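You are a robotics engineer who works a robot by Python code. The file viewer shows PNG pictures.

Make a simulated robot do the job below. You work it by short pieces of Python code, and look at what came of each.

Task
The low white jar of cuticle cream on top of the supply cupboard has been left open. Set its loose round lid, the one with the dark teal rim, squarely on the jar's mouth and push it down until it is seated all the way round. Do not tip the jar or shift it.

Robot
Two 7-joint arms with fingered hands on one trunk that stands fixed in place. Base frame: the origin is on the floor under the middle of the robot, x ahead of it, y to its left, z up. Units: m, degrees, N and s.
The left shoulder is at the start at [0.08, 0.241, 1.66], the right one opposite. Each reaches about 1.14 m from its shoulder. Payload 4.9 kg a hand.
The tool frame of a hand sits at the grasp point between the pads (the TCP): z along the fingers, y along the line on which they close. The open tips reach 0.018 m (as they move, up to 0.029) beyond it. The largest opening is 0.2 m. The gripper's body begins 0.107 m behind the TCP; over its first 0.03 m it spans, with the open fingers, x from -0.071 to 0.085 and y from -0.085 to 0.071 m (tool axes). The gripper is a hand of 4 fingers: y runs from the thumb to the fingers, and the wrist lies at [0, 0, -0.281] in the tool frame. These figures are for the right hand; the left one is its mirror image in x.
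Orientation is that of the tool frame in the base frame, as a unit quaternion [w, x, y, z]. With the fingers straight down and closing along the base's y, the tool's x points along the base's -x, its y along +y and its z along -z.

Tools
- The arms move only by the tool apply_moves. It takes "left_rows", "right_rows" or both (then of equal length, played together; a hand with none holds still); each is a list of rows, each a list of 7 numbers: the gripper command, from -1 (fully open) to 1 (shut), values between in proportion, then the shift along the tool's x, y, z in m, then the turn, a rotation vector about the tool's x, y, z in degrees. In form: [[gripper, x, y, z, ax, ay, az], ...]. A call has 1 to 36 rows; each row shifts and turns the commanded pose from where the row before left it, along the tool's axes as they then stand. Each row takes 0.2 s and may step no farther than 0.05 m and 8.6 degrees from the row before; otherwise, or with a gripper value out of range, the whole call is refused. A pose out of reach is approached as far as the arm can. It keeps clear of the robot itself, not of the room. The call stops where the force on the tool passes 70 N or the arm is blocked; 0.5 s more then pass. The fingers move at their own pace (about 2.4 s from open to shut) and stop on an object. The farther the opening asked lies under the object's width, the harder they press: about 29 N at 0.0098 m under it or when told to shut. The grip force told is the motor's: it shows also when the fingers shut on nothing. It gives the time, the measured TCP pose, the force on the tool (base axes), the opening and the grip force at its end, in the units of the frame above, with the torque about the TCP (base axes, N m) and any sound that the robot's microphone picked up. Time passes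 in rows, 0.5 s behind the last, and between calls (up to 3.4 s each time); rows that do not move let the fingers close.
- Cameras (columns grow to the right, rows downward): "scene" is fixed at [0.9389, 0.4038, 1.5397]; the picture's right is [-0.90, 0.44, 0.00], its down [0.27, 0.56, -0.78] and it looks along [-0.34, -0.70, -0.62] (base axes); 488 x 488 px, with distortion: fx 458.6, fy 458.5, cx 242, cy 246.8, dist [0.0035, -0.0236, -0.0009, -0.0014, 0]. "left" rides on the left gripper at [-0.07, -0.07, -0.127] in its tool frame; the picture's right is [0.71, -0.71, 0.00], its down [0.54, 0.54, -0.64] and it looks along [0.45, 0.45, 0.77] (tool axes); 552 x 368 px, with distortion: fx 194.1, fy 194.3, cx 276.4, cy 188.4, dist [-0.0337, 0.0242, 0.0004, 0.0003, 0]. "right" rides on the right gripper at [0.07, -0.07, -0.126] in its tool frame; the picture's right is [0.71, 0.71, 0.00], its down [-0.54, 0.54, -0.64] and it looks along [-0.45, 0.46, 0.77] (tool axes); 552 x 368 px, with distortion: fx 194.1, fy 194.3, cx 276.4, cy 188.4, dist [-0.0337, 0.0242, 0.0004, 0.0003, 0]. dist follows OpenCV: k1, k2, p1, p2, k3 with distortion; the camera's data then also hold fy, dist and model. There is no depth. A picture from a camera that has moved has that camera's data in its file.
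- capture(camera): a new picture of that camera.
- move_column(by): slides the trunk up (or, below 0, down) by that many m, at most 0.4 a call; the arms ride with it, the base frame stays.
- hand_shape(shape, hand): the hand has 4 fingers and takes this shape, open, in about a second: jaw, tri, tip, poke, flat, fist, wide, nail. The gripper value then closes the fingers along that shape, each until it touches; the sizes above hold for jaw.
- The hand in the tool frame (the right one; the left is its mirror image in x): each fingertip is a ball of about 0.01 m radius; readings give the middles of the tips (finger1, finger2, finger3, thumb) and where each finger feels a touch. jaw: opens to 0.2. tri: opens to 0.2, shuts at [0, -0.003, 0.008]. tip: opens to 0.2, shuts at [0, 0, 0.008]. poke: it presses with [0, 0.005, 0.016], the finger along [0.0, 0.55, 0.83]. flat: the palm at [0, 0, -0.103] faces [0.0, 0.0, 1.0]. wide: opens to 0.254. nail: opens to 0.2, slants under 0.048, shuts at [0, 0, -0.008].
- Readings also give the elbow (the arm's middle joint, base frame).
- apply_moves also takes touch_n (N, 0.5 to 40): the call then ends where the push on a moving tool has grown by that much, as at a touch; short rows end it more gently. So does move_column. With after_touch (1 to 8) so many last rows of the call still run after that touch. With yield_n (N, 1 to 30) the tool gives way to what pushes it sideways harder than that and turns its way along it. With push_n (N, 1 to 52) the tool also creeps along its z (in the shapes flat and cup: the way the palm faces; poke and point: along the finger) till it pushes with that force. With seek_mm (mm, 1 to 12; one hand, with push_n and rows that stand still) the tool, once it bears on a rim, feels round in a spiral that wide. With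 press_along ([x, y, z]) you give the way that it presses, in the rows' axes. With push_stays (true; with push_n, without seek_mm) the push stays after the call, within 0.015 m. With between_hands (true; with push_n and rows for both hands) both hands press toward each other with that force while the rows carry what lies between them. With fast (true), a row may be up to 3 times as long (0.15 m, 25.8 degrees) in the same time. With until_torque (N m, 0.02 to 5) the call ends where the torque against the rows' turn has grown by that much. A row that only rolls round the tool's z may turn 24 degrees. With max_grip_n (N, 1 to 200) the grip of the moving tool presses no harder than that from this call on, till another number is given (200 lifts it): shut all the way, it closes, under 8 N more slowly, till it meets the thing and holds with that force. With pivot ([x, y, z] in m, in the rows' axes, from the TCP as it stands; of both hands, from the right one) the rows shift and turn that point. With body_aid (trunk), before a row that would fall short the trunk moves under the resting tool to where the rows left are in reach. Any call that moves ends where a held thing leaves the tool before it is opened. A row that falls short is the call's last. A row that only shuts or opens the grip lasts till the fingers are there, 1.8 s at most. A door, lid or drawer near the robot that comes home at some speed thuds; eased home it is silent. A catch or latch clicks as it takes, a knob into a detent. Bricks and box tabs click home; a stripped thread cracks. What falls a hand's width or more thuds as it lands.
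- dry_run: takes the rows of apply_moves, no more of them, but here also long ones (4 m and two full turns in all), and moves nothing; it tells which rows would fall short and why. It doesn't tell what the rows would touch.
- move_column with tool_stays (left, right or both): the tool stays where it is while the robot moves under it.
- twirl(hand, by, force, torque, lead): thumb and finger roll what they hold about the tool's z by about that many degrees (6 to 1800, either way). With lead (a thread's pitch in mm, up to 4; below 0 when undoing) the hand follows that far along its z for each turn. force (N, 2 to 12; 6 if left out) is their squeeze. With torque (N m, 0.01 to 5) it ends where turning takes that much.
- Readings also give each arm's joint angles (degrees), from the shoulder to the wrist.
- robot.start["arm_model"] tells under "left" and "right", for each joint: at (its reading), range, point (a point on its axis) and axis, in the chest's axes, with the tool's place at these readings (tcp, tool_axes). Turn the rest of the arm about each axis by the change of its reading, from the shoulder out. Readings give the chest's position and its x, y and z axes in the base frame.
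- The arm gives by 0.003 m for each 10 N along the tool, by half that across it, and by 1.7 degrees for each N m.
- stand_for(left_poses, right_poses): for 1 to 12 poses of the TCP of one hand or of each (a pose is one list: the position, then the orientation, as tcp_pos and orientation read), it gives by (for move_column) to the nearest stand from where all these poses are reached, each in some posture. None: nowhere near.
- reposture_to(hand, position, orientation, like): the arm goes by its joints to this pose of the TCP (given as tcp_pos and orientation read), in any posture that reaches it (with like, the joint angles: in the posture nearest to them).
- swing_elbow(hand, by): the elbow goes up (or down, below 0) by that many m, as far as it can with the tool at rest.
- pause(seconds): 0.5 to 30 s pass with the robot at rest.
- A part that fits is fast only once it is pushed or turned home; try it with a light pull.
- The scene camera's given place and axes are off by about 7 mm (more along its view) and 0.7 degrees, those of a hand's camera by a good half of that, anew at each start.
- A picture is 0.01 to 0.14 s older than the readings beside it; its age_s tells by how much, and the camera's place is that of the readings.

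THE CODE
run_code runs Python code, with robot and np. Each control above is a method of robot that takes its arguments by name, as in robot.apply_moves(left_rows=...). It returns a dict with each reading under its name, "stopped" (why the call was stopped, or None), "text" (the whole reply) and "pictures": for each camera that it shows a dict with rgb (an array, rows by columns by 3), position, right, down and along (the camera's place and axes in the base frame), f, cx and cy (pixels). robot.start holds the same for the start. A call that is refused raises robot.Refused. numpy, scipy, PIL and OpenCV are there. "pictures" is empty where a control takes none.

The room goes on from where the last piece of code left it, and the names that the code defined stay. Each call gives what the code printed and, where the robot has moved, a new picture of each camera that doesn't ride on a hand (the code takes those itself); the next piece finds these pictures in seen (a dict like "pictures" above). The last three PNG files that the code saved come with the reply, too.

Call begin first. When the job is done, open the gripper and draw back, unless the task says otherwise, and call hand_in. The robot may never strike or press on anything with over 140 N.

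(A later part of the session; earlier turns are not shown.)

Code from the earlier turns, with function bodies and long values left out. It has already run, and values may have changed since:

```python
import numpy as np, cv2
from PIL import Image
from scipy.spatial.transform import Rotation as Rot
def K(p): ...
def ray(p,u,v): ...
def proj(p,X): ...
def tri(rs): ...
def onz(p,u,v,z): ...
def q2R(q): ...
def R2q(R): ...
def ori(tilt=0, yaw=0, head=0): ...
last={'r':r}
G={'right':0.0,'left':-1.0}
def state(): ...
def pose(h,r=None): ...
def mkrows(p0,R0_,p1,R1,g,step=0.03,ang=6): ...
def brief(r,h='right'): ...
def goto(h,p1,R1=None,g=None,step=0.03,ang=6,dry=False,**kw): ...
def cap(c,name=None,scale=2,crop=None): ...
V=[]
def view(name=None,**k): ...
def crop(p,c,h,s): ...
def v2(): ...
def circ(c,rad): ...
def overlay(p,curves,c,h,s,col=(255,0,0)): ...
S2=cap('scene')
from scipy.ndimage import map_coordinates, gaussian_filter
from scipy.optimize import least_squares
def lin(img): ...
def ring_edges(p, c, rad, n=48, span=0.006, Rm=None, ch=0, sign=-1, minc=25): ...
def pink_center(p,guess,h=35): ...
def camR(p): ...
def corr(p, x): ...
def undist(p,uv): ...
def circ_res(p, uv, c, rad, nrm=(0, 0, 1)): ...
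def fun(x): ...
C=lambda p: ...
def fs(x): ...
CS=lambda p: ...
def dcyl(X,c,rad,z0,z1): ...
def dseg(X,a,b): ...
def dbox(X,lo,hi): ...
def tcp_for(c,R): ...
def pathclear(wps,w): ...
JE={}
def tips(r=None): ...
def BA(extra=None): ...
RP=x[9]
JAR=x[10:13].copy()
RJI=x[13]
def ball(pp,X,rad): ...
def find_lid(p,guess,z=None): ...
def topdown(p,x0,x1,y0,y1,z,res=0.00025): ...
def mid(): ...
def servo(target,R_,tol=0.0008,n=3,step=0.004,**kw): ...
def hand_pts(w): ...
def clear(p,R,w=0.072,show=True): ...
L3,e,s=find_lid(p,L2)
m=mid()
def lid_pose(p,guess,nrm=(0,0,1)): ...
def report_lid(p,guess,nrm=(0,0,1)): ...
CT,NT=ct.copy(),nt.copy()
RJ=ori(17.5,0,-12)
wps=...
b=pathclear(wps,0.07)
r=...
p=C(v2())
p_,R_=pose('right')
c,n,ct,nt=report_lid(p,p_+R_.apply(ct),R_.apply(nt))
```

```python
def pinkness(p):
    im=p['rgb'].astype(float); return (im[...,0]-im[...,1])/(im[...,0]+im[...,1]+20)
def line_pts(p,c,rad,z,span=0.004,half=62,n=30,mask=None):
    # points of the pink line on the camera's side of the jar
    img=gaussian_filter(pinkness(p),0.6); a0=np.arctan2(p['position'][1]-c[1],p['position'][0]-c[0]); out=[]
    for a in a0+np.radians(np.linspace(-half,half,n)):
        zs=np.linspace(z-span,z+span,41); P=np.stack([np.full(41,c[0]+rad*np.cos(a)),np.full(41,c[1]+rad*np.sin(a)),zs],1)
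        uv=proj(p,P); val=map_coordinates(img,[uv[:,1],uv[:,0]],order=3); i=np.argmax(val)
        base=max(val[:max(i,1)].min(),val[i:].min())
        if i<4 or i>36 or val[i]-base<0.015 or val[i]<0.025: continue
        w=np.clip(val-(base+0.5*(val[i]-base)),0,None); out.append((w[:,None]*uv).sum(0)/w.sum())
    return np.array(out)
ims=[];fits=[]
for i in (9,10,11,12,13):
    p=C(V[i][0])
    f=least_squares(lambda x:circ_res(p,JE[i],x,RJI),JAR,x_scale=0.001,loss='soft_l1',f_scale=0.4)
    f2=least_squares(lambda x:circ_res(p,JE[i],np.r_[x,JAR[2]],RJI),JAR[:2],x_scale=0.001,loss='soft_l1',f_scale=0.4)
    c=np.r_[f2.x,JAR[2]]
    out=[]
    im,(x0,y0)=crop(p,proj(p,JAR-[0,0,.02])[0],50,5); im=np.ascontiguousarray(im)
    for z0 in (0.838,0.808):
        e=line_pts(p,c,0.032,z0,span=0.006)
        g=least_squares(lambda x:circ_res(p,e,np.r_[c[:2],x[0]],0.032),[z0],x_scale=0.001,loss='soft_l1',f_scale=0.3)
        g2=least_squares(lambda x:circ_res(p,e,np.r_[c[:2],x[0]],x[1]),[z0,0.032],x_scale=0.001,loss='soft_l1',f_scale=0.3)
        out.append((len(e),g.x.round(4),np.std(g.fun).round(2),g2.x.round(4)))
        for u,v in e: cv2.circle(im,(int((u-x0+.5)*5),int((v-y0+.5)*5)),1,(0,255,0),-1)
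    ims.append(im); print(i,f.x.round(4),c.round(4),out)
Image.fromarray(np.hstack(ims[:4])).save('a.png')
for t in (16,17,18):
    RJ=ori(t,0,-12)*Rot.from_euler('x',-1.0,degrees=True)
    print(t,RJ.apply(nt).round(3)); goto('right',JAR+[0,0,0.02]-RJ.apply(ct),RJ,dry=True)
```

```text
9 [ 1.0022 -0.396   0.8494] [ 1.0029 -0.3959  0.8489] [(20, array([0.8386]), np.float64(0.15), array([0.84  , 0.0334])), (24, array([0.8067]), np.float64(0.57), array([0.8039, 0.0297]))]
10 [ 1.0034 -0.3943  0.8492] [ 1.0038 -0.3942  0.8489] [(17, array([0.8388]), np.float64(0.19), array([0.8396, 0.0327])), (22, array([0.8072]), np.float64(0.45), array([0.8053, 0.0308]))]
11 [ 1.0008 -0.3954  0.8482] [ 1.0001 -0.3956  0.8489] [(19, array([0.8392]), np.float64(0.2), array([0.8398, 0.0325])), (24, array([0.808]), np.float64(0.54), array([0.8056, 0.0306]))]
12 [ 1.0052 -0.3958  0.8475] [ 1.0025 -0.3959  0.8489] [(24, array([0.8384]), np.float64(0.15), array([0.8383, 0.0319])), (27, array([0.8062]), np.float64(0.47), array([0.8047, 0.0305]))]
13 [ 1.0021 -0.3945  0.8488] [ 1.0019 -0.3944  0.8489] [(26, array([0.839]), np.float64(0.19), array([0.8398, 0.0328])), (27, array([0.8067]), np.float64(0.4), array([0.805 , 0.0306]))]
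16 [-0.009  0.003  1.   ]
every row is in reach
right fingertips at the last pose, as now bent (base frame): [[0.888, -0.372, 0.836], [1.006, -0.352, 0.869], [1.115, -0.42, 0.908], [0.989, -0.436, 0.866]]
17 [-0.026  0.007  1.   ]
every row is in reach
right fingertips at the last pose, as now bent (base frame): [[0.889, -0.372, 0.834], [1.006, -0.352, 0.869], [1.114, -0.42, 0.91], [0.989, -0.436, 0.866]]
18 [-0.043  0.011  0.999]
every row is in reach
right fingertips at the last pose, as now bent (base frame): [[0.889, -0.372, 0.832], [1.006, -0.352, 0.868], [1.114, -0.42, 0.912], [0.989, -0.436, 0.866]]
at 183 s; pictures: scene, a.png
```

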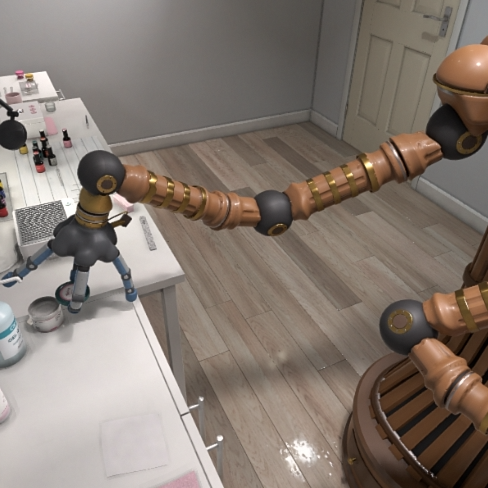

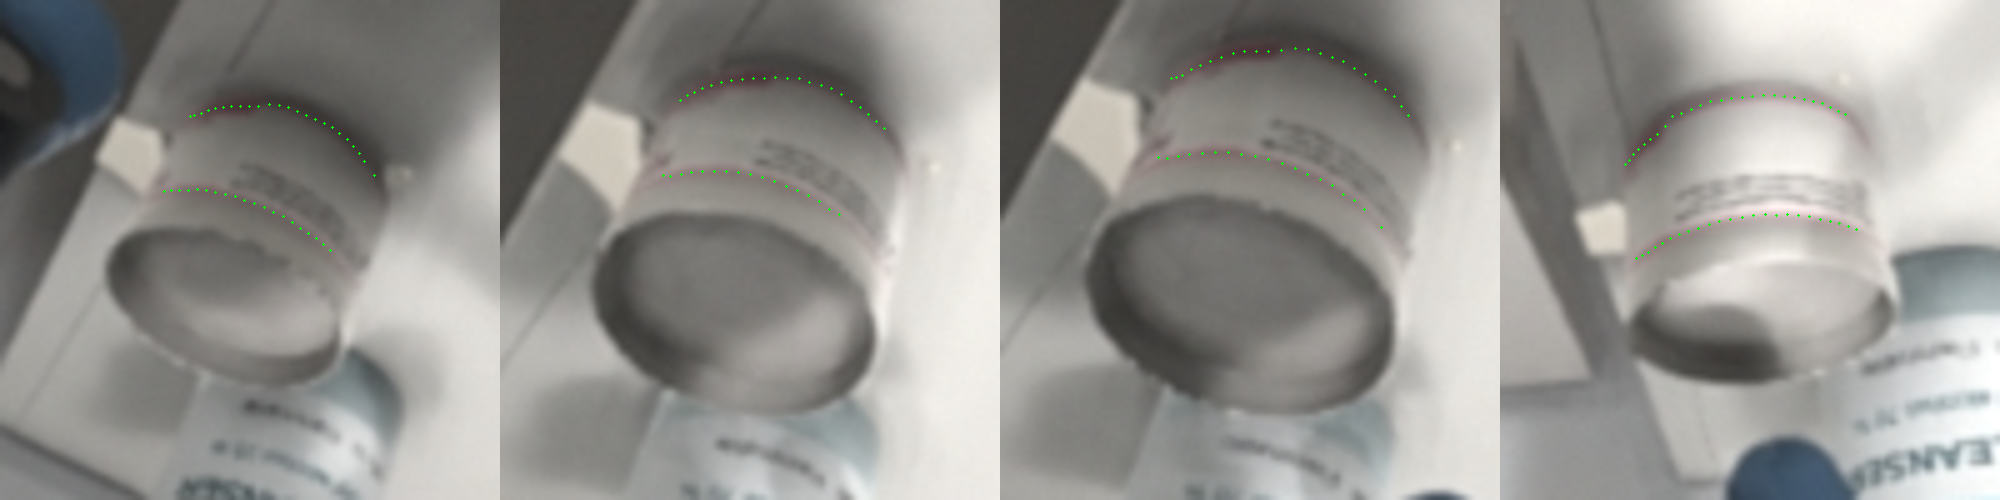

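```python
CT=np.array([-0.0053,0.0017,0.0077]); NT=np.array([-0.27,0.019,-0.963])
RJ=ori(16.5,0,-12)*Rot.from_euler('x',-1.1,degrees=True)
P=JAR+[0,0,0.026]-RJ.apply(CT)
wps=[(P+[-0.03,0.004,0.002],ori(18,0,-12)),(P,RJ)]
b=pathclear(wps,0.07)
if min(v[0] for k,v in b.items())>0.008:
    for p_,R_ in wps:
        r=goto('right',p_,R_,step=0.008,ang=2,touch_n=4)
        if r['stopped']: break
p=C(v2()); p_,R_=pose('right'); c,n,ct,nt=report_lid(p,p_+R_.apply(ct),R_.apply(nt))
Image.fromarray(overlay(p,[circ(JAR,RJI),circ([JAR[0],JAR[1],0.8388],0.032),circ([JAR[0],JAR[1],0.805],0.0306)],(275,165),70,7)).save('a.png')
S=cap('scene','b.png',8,(0,260,110,370))
```

```text
{'top': (0.023, 'f1c'), 'desk': (0.123, 'th'), 'bottle': (0.021, 'f3c'), 'spout': (0.02, 'f2'), 'pink': (0.133, 'f2'), 'jar': (0.054, 'f3c'), 'top_p': (0.062, 'th'), 'jar_p': (0.017, 'f2')}
stopped None | pos [0.9662, -0.3912, 0.8823] q [0.156, 0.104, 0.982, -0.014] F [0.7, -0.2, 0.7] T [0.01, 0.0, 0.02] w 0.068 gf 6.2 J [18.7, 67.2, -22.0, 53.1, 18.9, -98.8, -78.3] elbow [0.4911, -0.3634, 1.0034] chest [0.0056, -0.0006, 1.1399]
    right_touch: [-, [-0.001, 0.0356, 0.0071], -, [-0.0014, -0.0347, 0.0096]]
stopped None | pos [0.9948, -0.3945, 0.8805] q [0.143, 0.101, 0.985, -0.009] F [-0.1, -0.7, -0.6] T [0.01, -0.01, -0.02] w 0.067 gf 5.7 J [15.9, 74.5, -21.3, 36.9, 19.8, -92.2, -81.3] elbow [0.5062, -0.3478, 1.0582] chest [0.0057, -0.0006, 1.1399]
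    right_touch: [-, [-0.0006, 0.0368, 0.0079], -, [-0.0016, -0.0336, 0.0088]]
lid [ 1.0039 -0.3949  0.8746] n [-0.012  0.011  1.   ] tilt 0.9 res 0.11 | tool [-0.0068  0.0017  0.0084] [-0.27   0.019 -0.963]
at 188 s; pictures: scene, a.png, b.png
```

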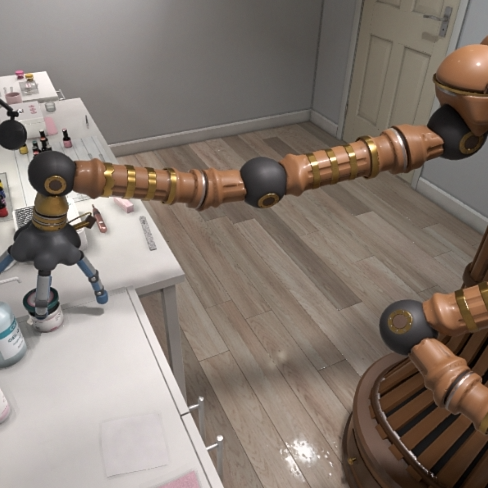

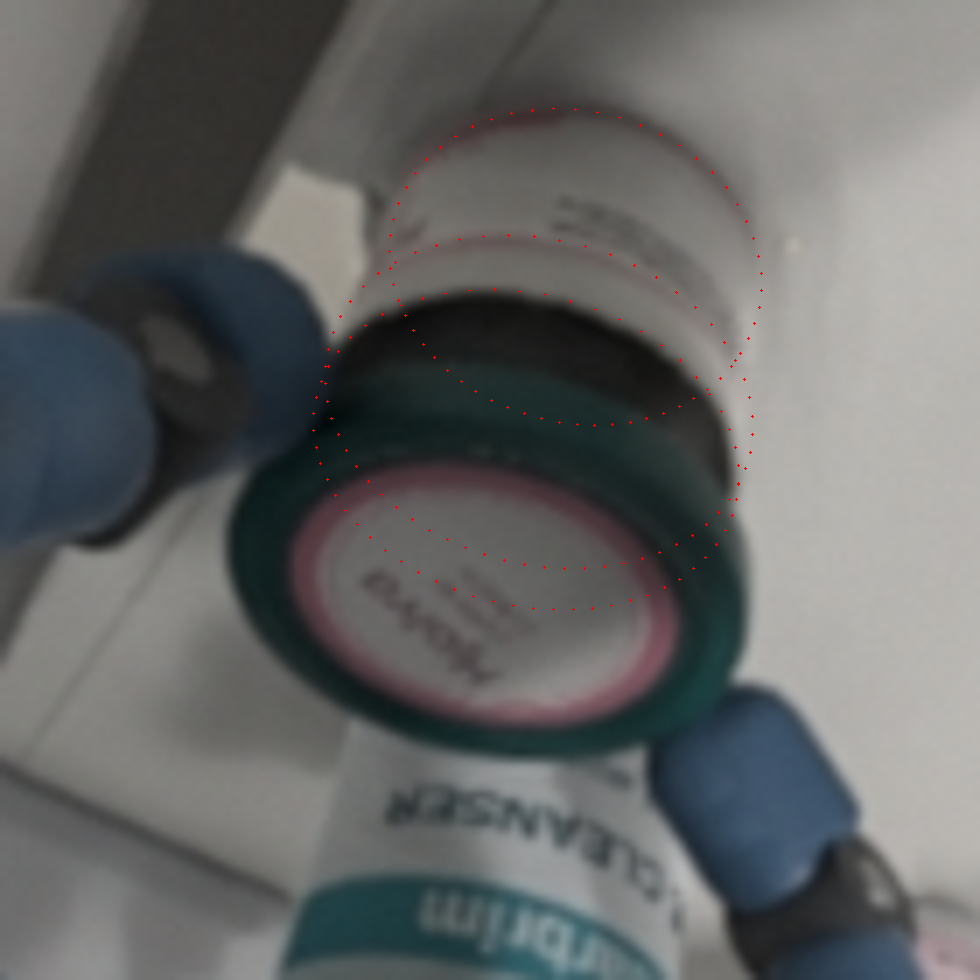

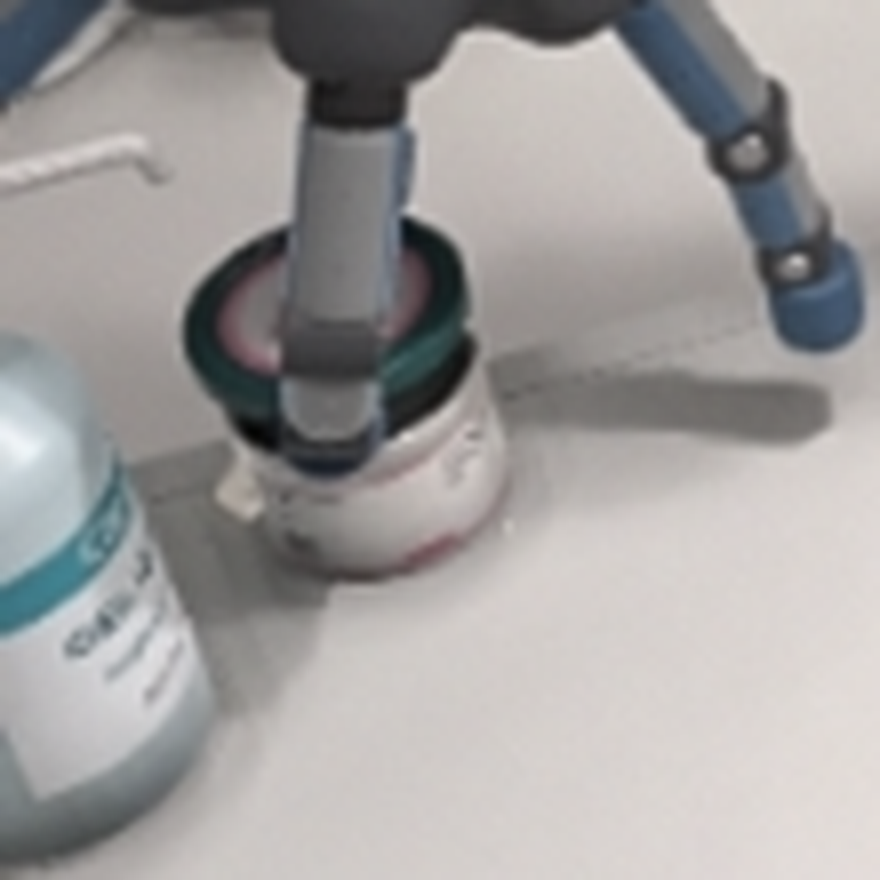

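```python
def near_rim(p,c,half=70,n=36,span=0.004):
    img=p['rgb'][...,0].astype(float); a0=np.arctan2(p['position'][1]-c[1],p['position'][0]-c[0]); out=[]
    for a in a0+np.radians(np.linspace(-half,half,n)):
        rs=np.linspace(RJI-span,RJI+span,41); P=np.stack([c[0]+rs*np.cos(a),c[1]+rs*np.sin(a),np.full(41,c[2])],1)
        uv=proj(p,P); val=map_coordinates(img,[uv[:,1],uv[:,0]],order=3); gr=np.gradient(gaussian_filter(val,1.5)); i=np.argmax(gr)
        if i<3 or i>37 or val.max()-val.min()<35: continue
        w=np.clip(gr-0.6*gr[i],0,None); out.append((w[:,None]*uv).sum(0)/w.sum())
    return np.array(out)
def jar_fit(p,c0,use_rim=True,show=None):
    c=np.array(c0,float)
    for it in range(2):
        e0=near_rim(p,c) if use_rim else np.zeros((0,2))
        e1=line_pts(p,c,0.0325,c[2]-0.0095,span=0.004); e2=line_pts(p,c,0.0306,c[2]-0.0438,span=0.005)
        def res(x):
            o=[]
            if len(e0): o.append(circ_res(p,e0,x,RJI))
            if len(e1): o.append(circ_res(p,e1,x-[0,0,0.0095],0.0325))
            if len(e2): o.append(0.5*circ_res(p,e2,x-[0,0,0.0438],0.0306))
            return np.concatenate(o)
        f2=least_squares(lambda x:res(np.r_[x,c0[2]]),c[:2],x_scale=0.001,loss='soft_l1',f_scale=0.3); c=np.r_[f2.x,c0[2]]
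    f=least_squares(res,c,x_scale=0.001,loss='soft_l1',f_scale=0.3)
    print('jar z-fixed',c.round(4),np.std(f2.fun).round(2),'free',f.x.round(4),np.std(f.fun).round(2),len(e0),len(e1),len(e2))
    return c,f.x,(e0,e1,e2)
jc,jf,ee=jar_fit(p,JAR)
print('lid-jar fixed',(c-jc).round(4),'free',(c-jf).round(4))
p_,R_=pose('right'); cl=p_+R_.apply(CT); print('lid by CT',cl.round(4),(cl-jc).round(4))
print('ray dir',((c-p['position'])/np.linalg.norm(c-p['position'])).round(3))
for i in (10,11): jar_fit(C(V[i][0]),JAR)
# scene camera check
Ss=CS(S); 
def shiftfit(): 
    pass
im=overlay(Ss,[circ(jc,0.032),circ(c,0.035),circ(c-[0,0,0.0073],0.035)],(45,308),32,14)
im2=overlay(CS(S2),[circ(jc,0.032)],(45,308),32,14)
Image.fromarray(np.hstack([im,im2])).save('a.png')
```

```text
jar z-fixed [ 1.0031 -0.3952  0.8489] 0.31 free [ 1.0031 -0.3952  0.8489] 0.31 35 12 20
lid-jar fixed [0.0009 0.0003 0.0257] free [0.0009 0.0003 0.0257]
lid by CT [ 1.0024 -0.3945  0.8748] [-0.0007  0.0006  0.0259]
ray dir [ 0.723  0.294 -0.625]
jar z-fixed [ 1.0035 -0.3939  0.8489] 0.3 free [ 1.0036 -0.3938  0.8488] 0.3 36 16 23
jar z-fixed [ 1.0001 -0.3953  0.8489] 0.3 free [ 1.0017 -0.3948  0.847 ] 0.27 36 16 24
at 188 s; pictures: a.png
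```

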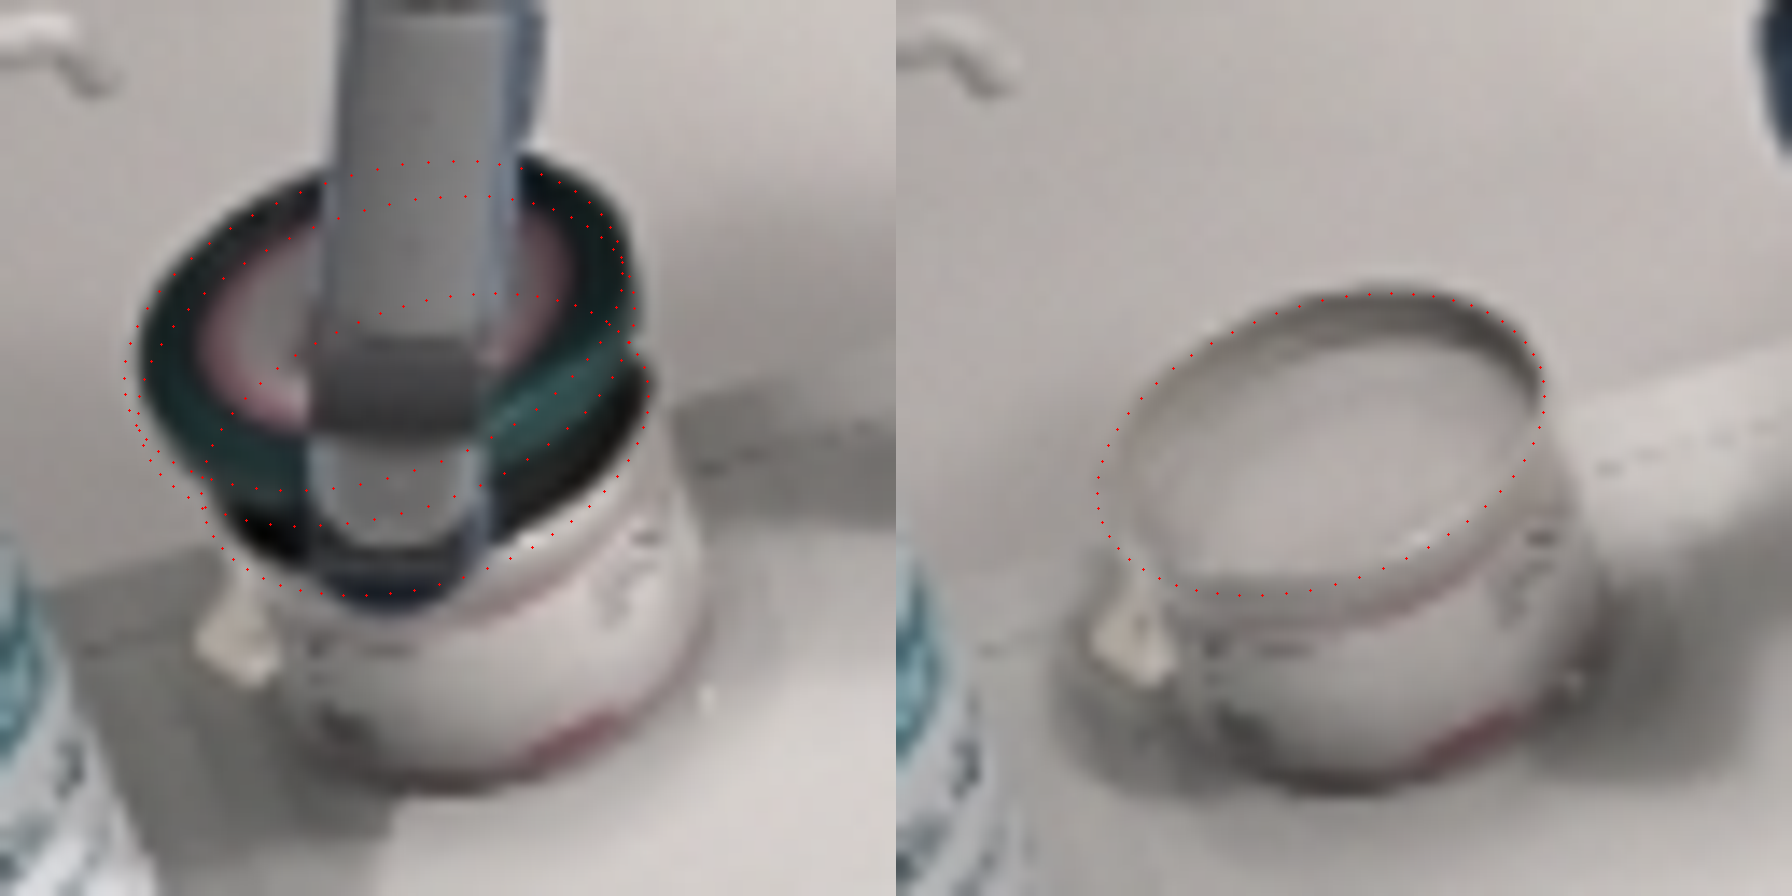

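```python
def rel(d,step=0.002,**kw):
    p_,R_=pose('right'); return goto('right',p_+np.array(d,float),R_,step=step,**kw)
r=rel([0,-0.0004,-0.0135],touch_n=3)
p=C(v2()); p_,R_=pose('right'); c,n,ct,nt=report_lid(p,p_+R_.apply(ct),R_.apply(nt))
jc,jf,ee=jar_fit(p,JAR,use_rim=False); cl=p_+R_.apply(CT)
print('lid-jar',(c-jc).round(4),(c-jf).round(4),'CT',(cl-jc).round(4))
Image.fromarray(overlay(p,[circ(jc,RJI),circ(jc-[0,0,0.0095],0.0325),circ(jc-[0,0,0.0438],0.0306)],(275,165),70,7)).save('a.png')
S=cap('scene'); Image.fromarray(overlay(CS(S),[circ(jc,0.032),circ(jc+[0,0,c[2]-jc[2]],0.035)],(45,308),32,14)).save('b.png')
print(tips())
```

```text
stopped None | pos [0.9956, -0.3972, 0.8685] q [0.143, 0.1, 0.985, -0.009] F [-0.7, 0.0, 0.1] T [0.03, 0.01, 0.01] w 0.067 gf 5.7 J [16.0, 73.7, -21.4, 36.5, 19.7, -91.2, -81.5] elbow [0.5039, -0.3488, 1.0503] chest [0.0057, -0.0006, 1.1399]
    right_touch: [-, [-0.0003, 0.0373, 0.0076], -, [-0.0007, -0.0342, 0.0091]]
lid [ 1.0029 -0.396   0.8598] n [-0.012  0.01   1.   ] tilt 0.9 res 0.12 | tool [-0.0041  0.0024  0.0106] [-0.272  0.018 -0.962]
jar z-fixed [ 1.0015 -0.3949  0.8489] 0.17 free [ 1.0017 -0.3948  0.8485] 0.17 0 14 21
lid-jar [ 0.0015 -0.0011  0.0109] [ 0.0012 -0.0012  0.0113] CT [ 0.0016 -0.0019  0.014 ]
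[[ 0.8879 -0.3747  0.8292]
 [ 1.0066 -0.3543  0.8633]
 [ 1.1158 -0.4217  0.9043]
 [ 0.9896 -0.4384  0.8612]]
at 191 s; pictures: scene, a.png, b.png
```

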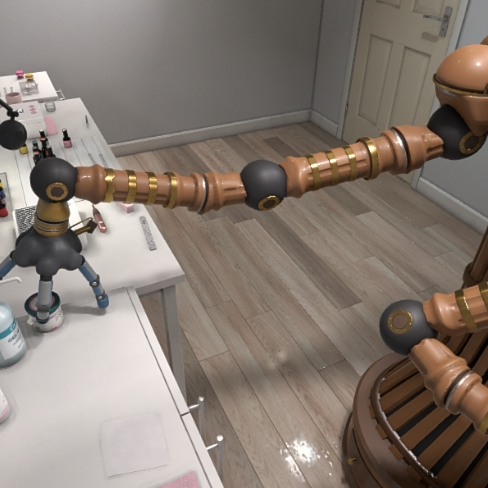

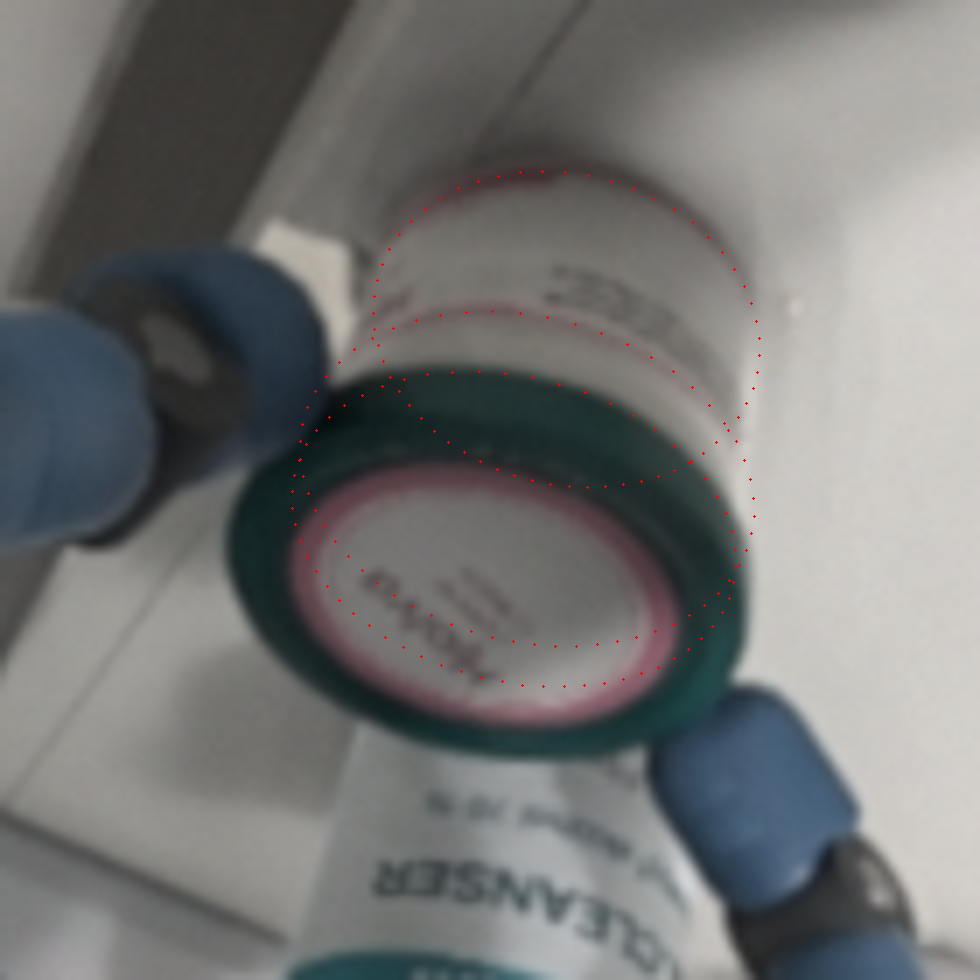

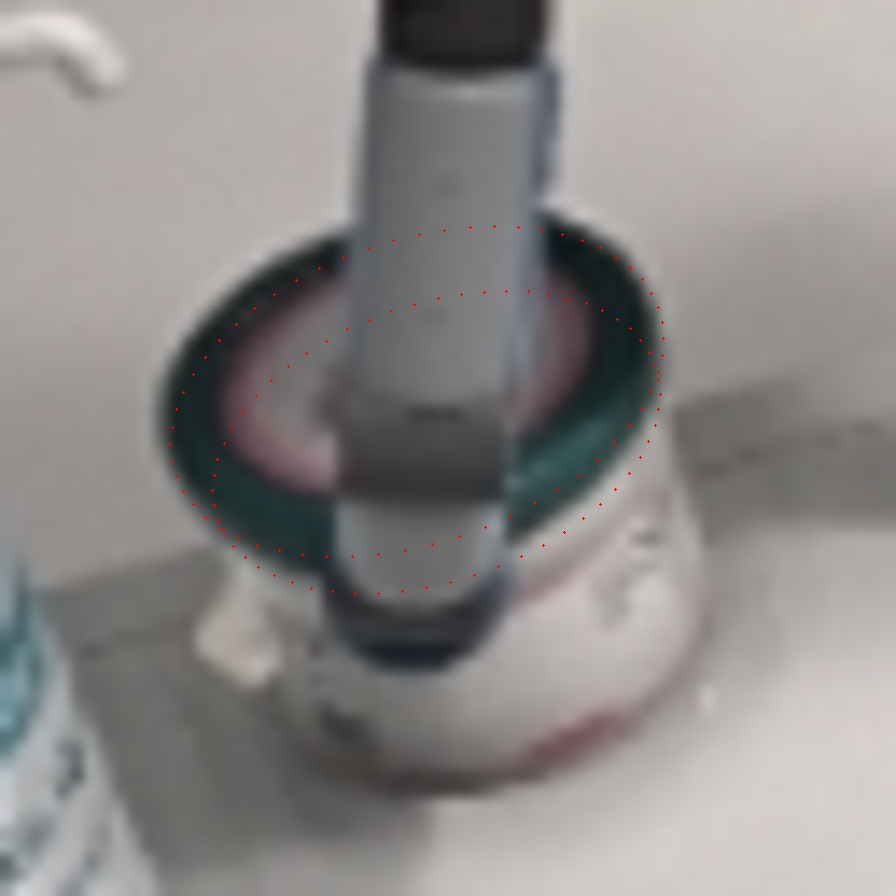

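```python
def meas(show=True):
    global ct,nt
    p=C(v2()); p_,R_=pose('right'); c,n,ct,nt=report_lid(p,p_+R_.apply(ct),R_.apply(nt))
    jc,jf,ee=jar_fit(p,JAR,use_rim=False)
    print('lid-jar',(c-jc).round(4),(c-jf).round(4))
    if show:
        S=cap('scene')
        Image.fromarray(np.hstack([crop(p,(275,165),64,7)[0],crop(S,(45,308),32,14)[0]])).save('a.png')
    return c,n,jc,jf
r=rel([-0.0013,0.0011,-0.0005],touch_n=3)
c,n,jc,jf=meas()
```

```text
stopped None | pos [0.9929, -0.3945, 0.8665] q [0.142, 0.101, 0.985, -0.009] F [0.3, 0.1, -0.6] T [0.0, -0.01, -0.01] w 0.067 gf 6.0 J [16.1, 73.1, -21.4, 37.9, 19.6, -91.8, -81.1] elbow [0.507, -0.3453, 1.0443] chest [0.0057, -0.0006, 1.1399]
    right_touch: [-, [-0.0007, 0.0369, 0.0078], -, [-0.0011, -0.0338, 0.0087]]
lid [ 1.0026 -0.3932  0.8598] n [-0.013  0.008  1.   ] tilt 0.9 res 0.11 | tool [-0.0064  0.0035  0.0091] [-0.268  0.014 -0.963]
jar z-fixed [ 1.0036 -0.3933  0.8489] 0.17 free [ 1.0033 -0.3934  0.8493] 0.17 0 14 23
lid-jar [-0.001   0.0001  0.0109] [-0.0007  0.0002  0.0105]
at 192 s; pictures: scene, a.png
```

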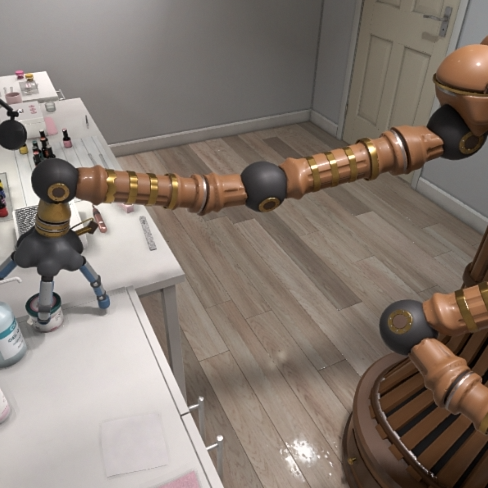

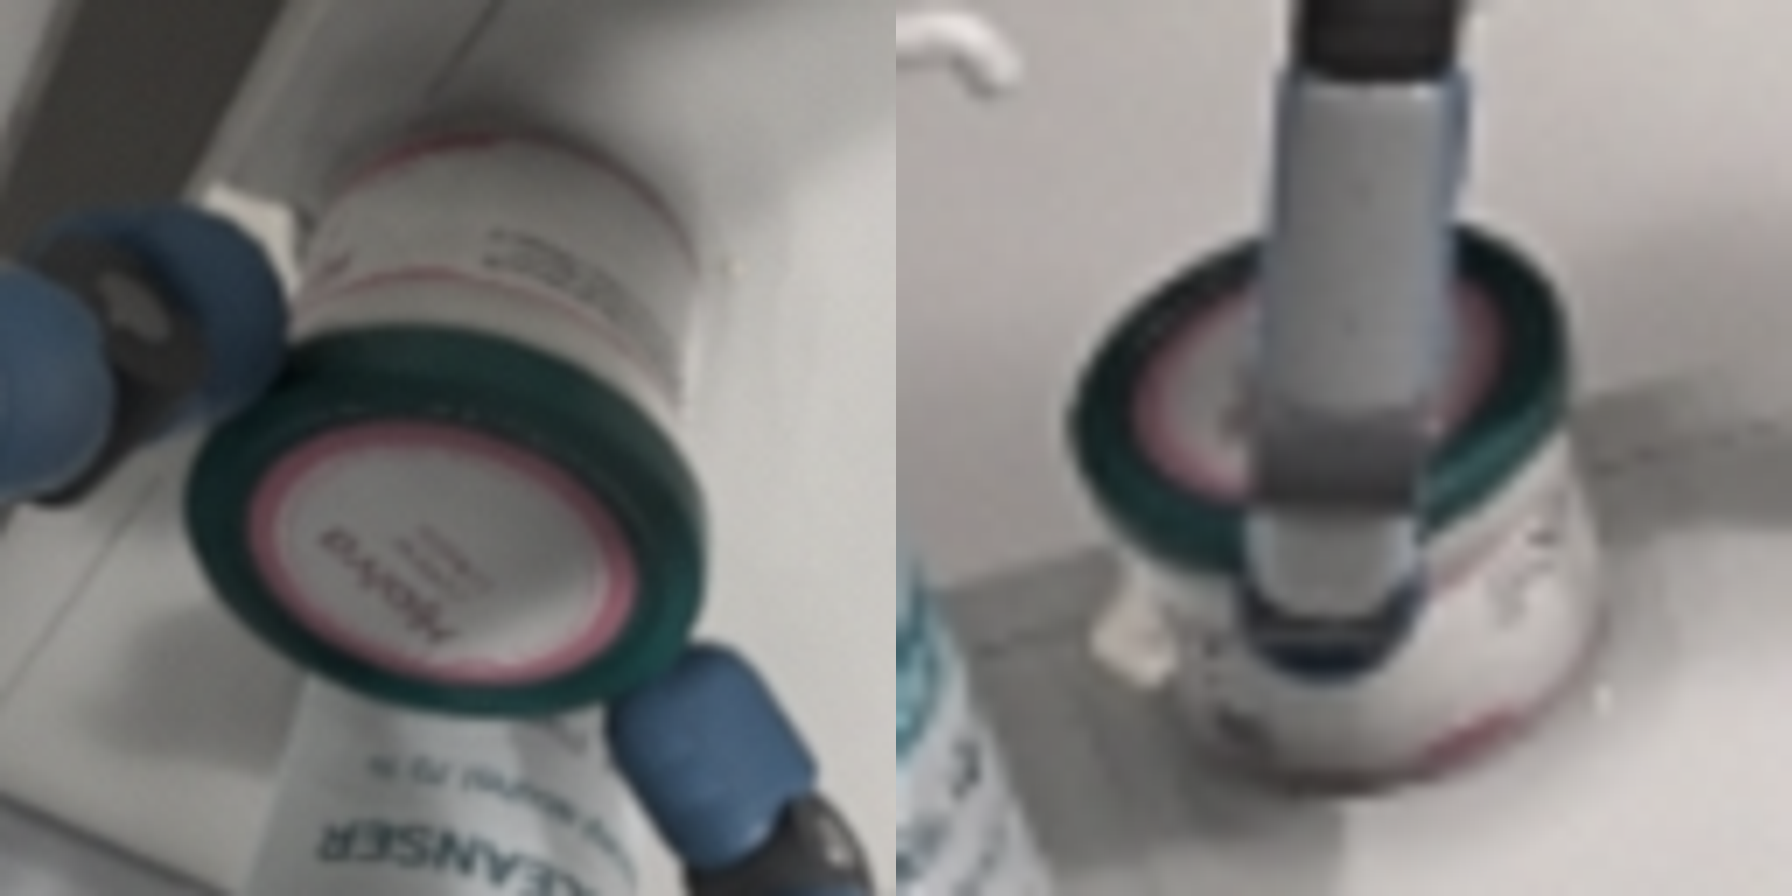

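```python
r=rel([0.0008,0,-0.0085],step=0.0005,touch_n=2.0)
c,n,jc,jf=meas(); brief(last['r']); print(tips())
```

```text
stopped None | pos [0.9941, -0.3959, 0.8566] q [0.143, 0.101, 0.985, -0.009] F [0.6, -1.7, 0.3] T [-0.01, 0.01, -0.01] w 0.0669 gf 6.7 J [15.9, 72.9, -21.4, 36.9, 19.6, -90.7, -81.3] elbow [0.5047, -0.3462, 1.0441] chest [0.0057, -0.0006, 1.1399]
    right_touch: [-, [-0.0014, 0.0374, 0.0078], -, [-0.0013, -0.0335, 0.0082]]
lid [ 1.003  -0.394   0.8506] n [-0.014  0.009  1.   ] tilt 0.9 res 0.11 | tool [-0.0061  0.0035  0.0084] [-0.269  0.017 -0.963]
jar z-fixed [ 1.0015 -0.3942  0.8489] 0.23 free [ 1.0041 -0.3933  0.8454] 0.17 0 13 21
lid-jar [0.0016 0.0002 0.0017] [-0.0011 -0.0007  0.0052]
stopped None | pos [0.9942, -0.3959, 0.8569] q [0.143, 0.101, 0.985, -0.009] F [-0.8, -0.4, 0.3] T [-0.01, -0.01, 0.03] w 0.0669 gf 5.1 J [15.9, 72.9, -21.4, 36.9, 19.6, -90.7, -81.3] elbow [0.5047, -0.3462, 1.0441] chest [0.0057, -0.0006, 1.14]
    right_mean force: [0.0, -0.25, -0.21]
    right_touch: [-, [-0.0006, 0.037, 0.0081], -, [-0.0019, -0.0346, 0.0094]]
[[ 0.8865 -0.3735  0.8175]
 [ 1.0052 -0.3531  0.8513]
 [ 1.1145 -0.4205  0.8921]
 [ 0.9882 -0.4372  0.8493]]
at 197 s; pictures: scene, a.png
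```

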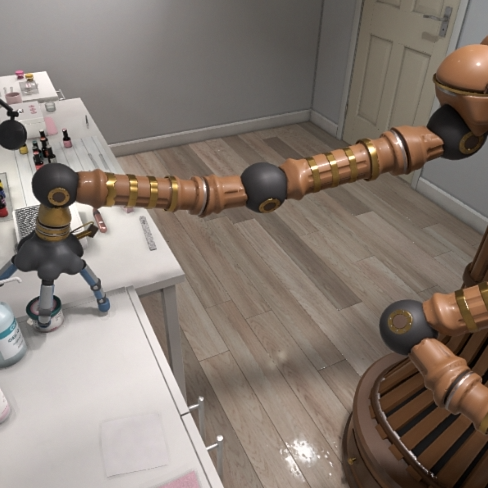

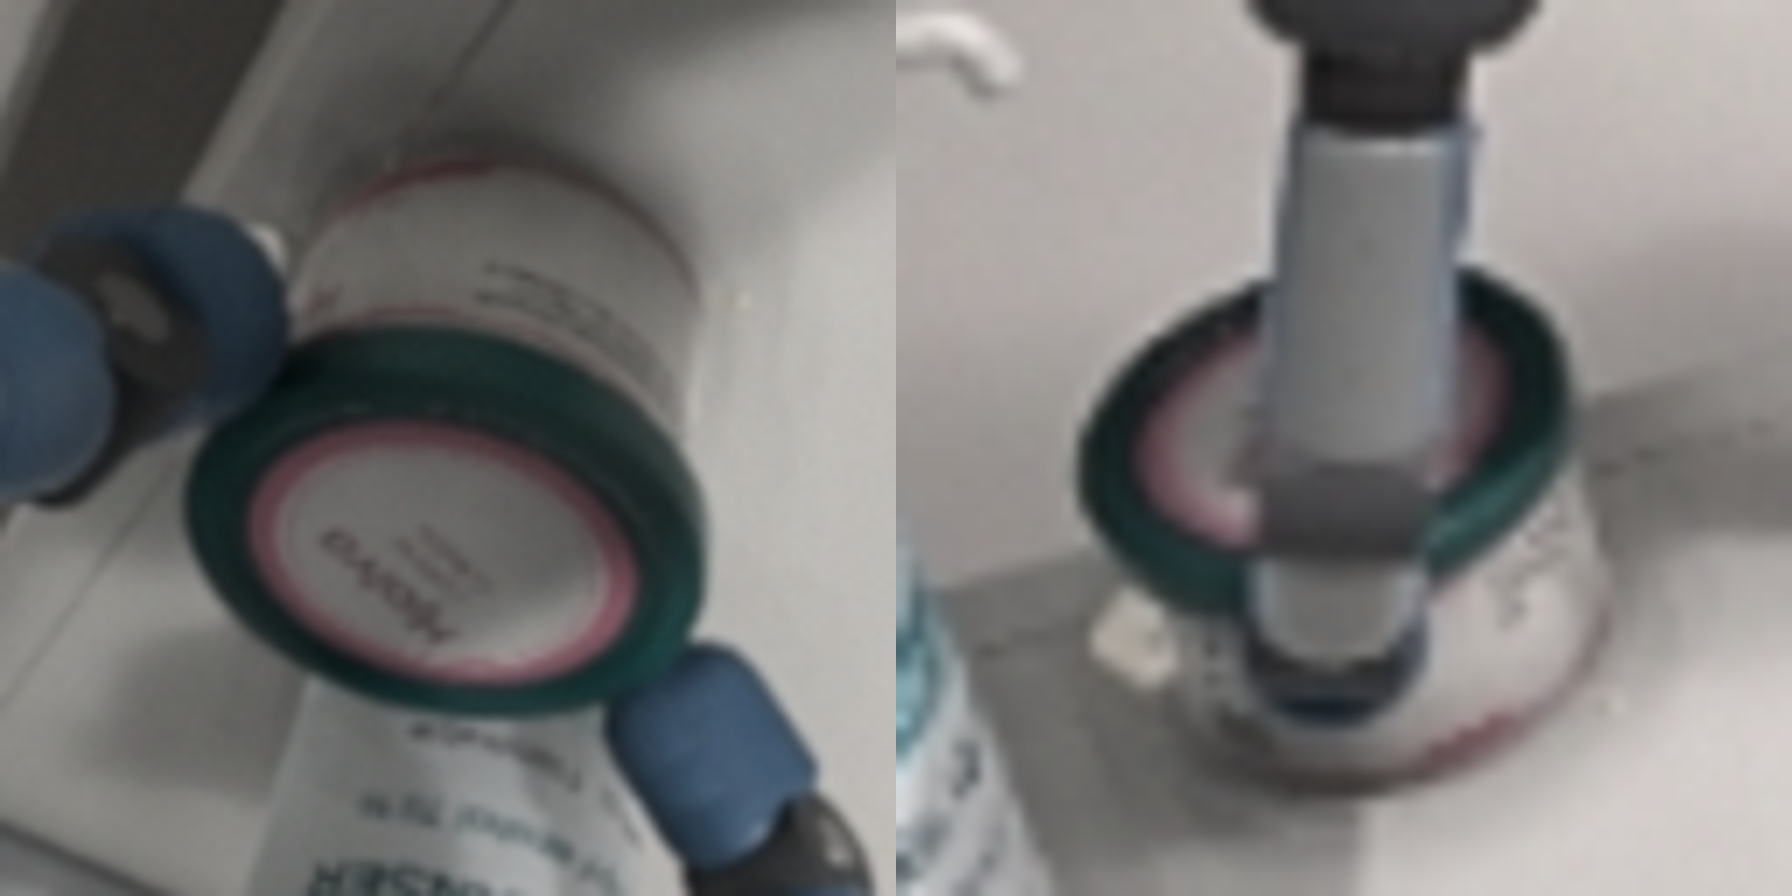

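```python
r=rel([0,0,-0.004],step=0.0004,touch_n=2.5)
c,n,jc,jf=meas(); brief(last['r']); print(tips())
```

```text
stopped stopped in row 7 (right hand): the force on the tool changed by as much as was asked; the commanded pose now lies on the row's line, as far along as the tool got | pos [0.9942, -0.394, 0.8569] q [0.143, 0.101, 0.985, -0.009] F [0.4, 1.0, 1.9] T [0.01, -0.02, -0.02] w 0.0669 gf 5.9 J [16.0, 72.8, -21.4, 37.0, 19.6, -90.7, -81.3] elbow [0.5062, -0.3489, 1.0434] chest [0.0055, -0.0004, 1.14]
    right_touch: [-, [-0.0008, 0.0369, 0.0075], -, [-0.0015, -0.0339, 0.009]]
lid [ 1.0027 -0.3934  0.8508] n [-0.005 -0.001  1.   ] tilt 0.3 res 0.11 | tool [-0.0061  0.0022  0.0082] [-0.278  0.009 -0.96 ]
jar z-fixed [ 1.0018 -0.3935  0.8489] 0.23 free [ 1.0042 -0.3925  0.8456] 0.16 0 9 22
lid-jar [0.0008 0.0001 0.0019] [-0.0016 -0.0009  0.0051]
stopped None | pos [0.9942, -0.394, 0.8569] q [0.143, 0.101, 0.985, -0.009] F [-0.1, 0.7, 2.9] T [0.03, -0.01, 0.01] w 0.0669 gf 6.2 J [16.0, 72.8, -21.4, 37.0, 19.6, -90.7, -81.3] elbow [0.5062, -0.3489, 1.0434] chest [0.0055, -0.0005, 1.14]
    right_mean force: [0.02, 0.38, 1.7]
    right_touch: [-, [-0.0005, 0.0369, 0.0071], -, [-0.0007, -0.0337, 0.0101]]
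[[ 0.8865 -0.3716  0.8175]
 [ 1.0052 -0.3512  0.8513]
 [ 1.1145 -0.4186  0.8921]
 [ 0.9882 -0.4353  0.8493]]
at 200 s; pictures: scene, a.png
```

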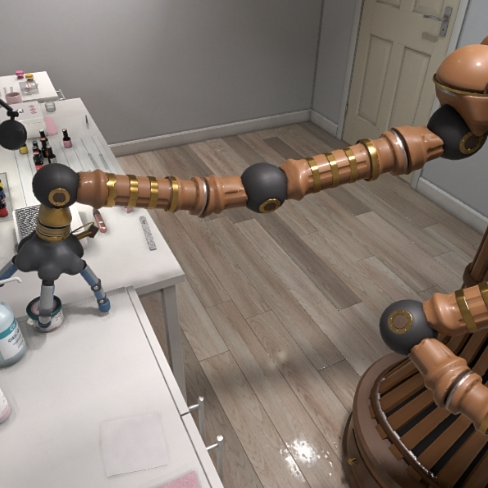

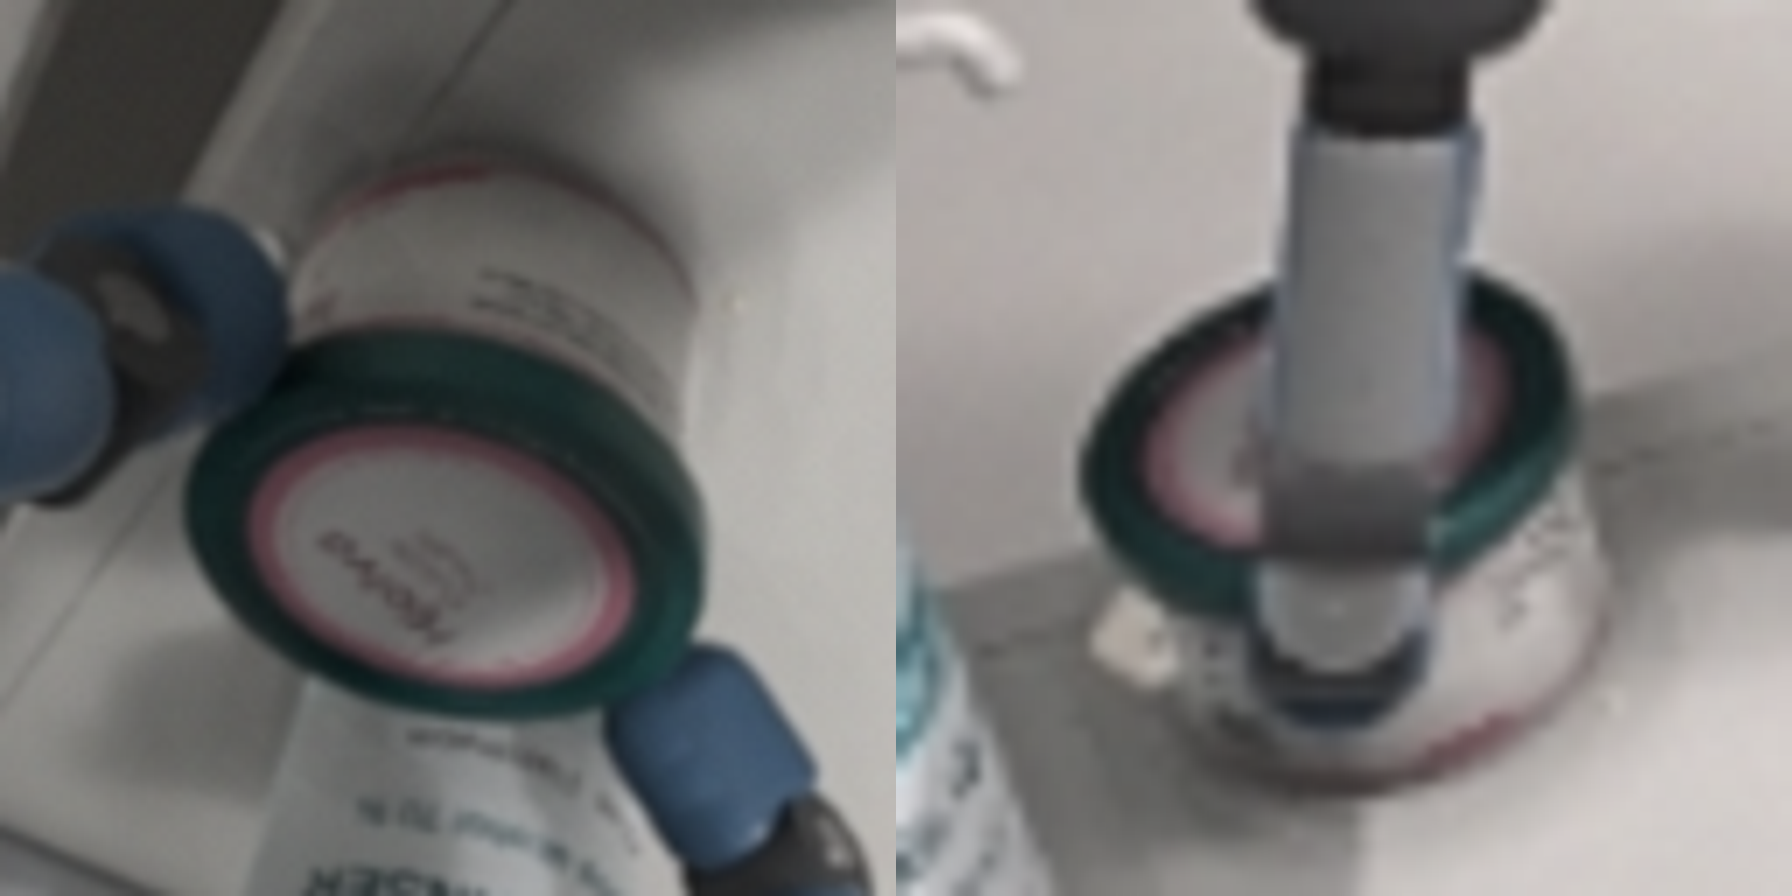

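```python
r=robot.apply_moves(right_rows=[[0.14,0,0,0,0,0,0]]*3); last['r']=r; G['right']=0.14; brief(r); print(r['right_fingertips'])
c,n,jc,jf=meas(False)
RP1=ori(20,0,-13)
wps=[(pose('right')[0]+[0,0,0.02],pose('right')[1]),([0.995,-0.397,0.882],RP1)]
b=pathclear(wps,0.086)
r=rel([0,0,0.02],step=0.004,touch_n=3)
p=C(v2()); c,n,ct,nt=report_lid(p,c,n); jc,jf,ee=jar_fit(p,JAR,use_rim=False); print((c-jc).round(4),(c-jf).round(4))
S=cap('scene'); Sloose=S; Ploose=p
Image.fromarray(np.hstack([crop(p,(280,150),64,7)[0],crop(S,(45,308),32,14)[0]])).save('a.png')
```

```text
stopped None | pos [0.9956, -0.3953, 0.8563] q [0.143, 0.101, 0.985, -0.008] F [-1.3, 0.1, 0.8] T [-0.02, 0.0, -0.02] w 0.0853 gf 0.1 J [16.0, 72.7, -21.4, 37.0, 19.5, -90.7, -81.3] elbow [0.5062, -0.3489, 1.0434] chest [0.0057, -0.0006, 1.14]
    right_mean force: [-0.18, 0.11, 0.42]
[[0.1458, -0.0004, -0.0129], [0.0005, 0.0524, 0.0082], [-0.1423, 0.0007, -0.0096], [-0.0002, -0.0524, 0.0092]]
lid [ 1.0024 -0.3937  0.8503] n [-0.005  0.001  1.   ] tilt 0.3 res 0.11 | tool [-0.0045  0.0029  0.0076] [-0.279  0.013 -0.96 ]
jar z-fixed [ 1.0014 -0.394   0.8489] 0.26 free [ 1.0037 -0.3931  0.8458] 0.21 0 9 25
lid-jar [0.001  0.0003 0.0014] [-0.0012 -0.0006  0.0045]
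{'top': (0.006, 'f1c'), 'desk': (0.098, 'th'), 'bottle': (0.02, 'f3c'), 'spout': (0.017, 'palm'), 'pink': (0.126, 'f2'), 'jar': (0.067, 'f3c'), 'top_p': (0.038, 'th'), 'jar_p': (0.009, 'f2')}
stopped None | pos [0.9936, -0.3956, 0.8756] q [0.142, 0.1, 0.985, -0.009] F [-0.1, 0.4, -0.1] T [0.02, -0.03, -0.01] w 0.0853 gf 0.1 J [16.0, 74.1, -21.2, 37.0, 19.7, -92.1, -81.3] elbow [0.5074, -0.3467, 1.0554] chest [0.0057, -0.0006, 1.1399]
lid [ 1.0037 -0.3946  0.8511] n [-0.002  0.001  1.   ] tilt 0.1 res 0.1 | tool [-0.0019  0.0023  0.0271] [-0.283  0.012 -0.959]
jar z-fixed [ 1.0033 -0.3945  0.8489] 0.22 free [ 1.0062 -0.3934  0.8442] 0.14 0 3 18
[ 0.0005 -0.0001  0.0022] [-0.0025 -0.0012  0.007 ]
at 206 s; pictures: scene, a.png
```

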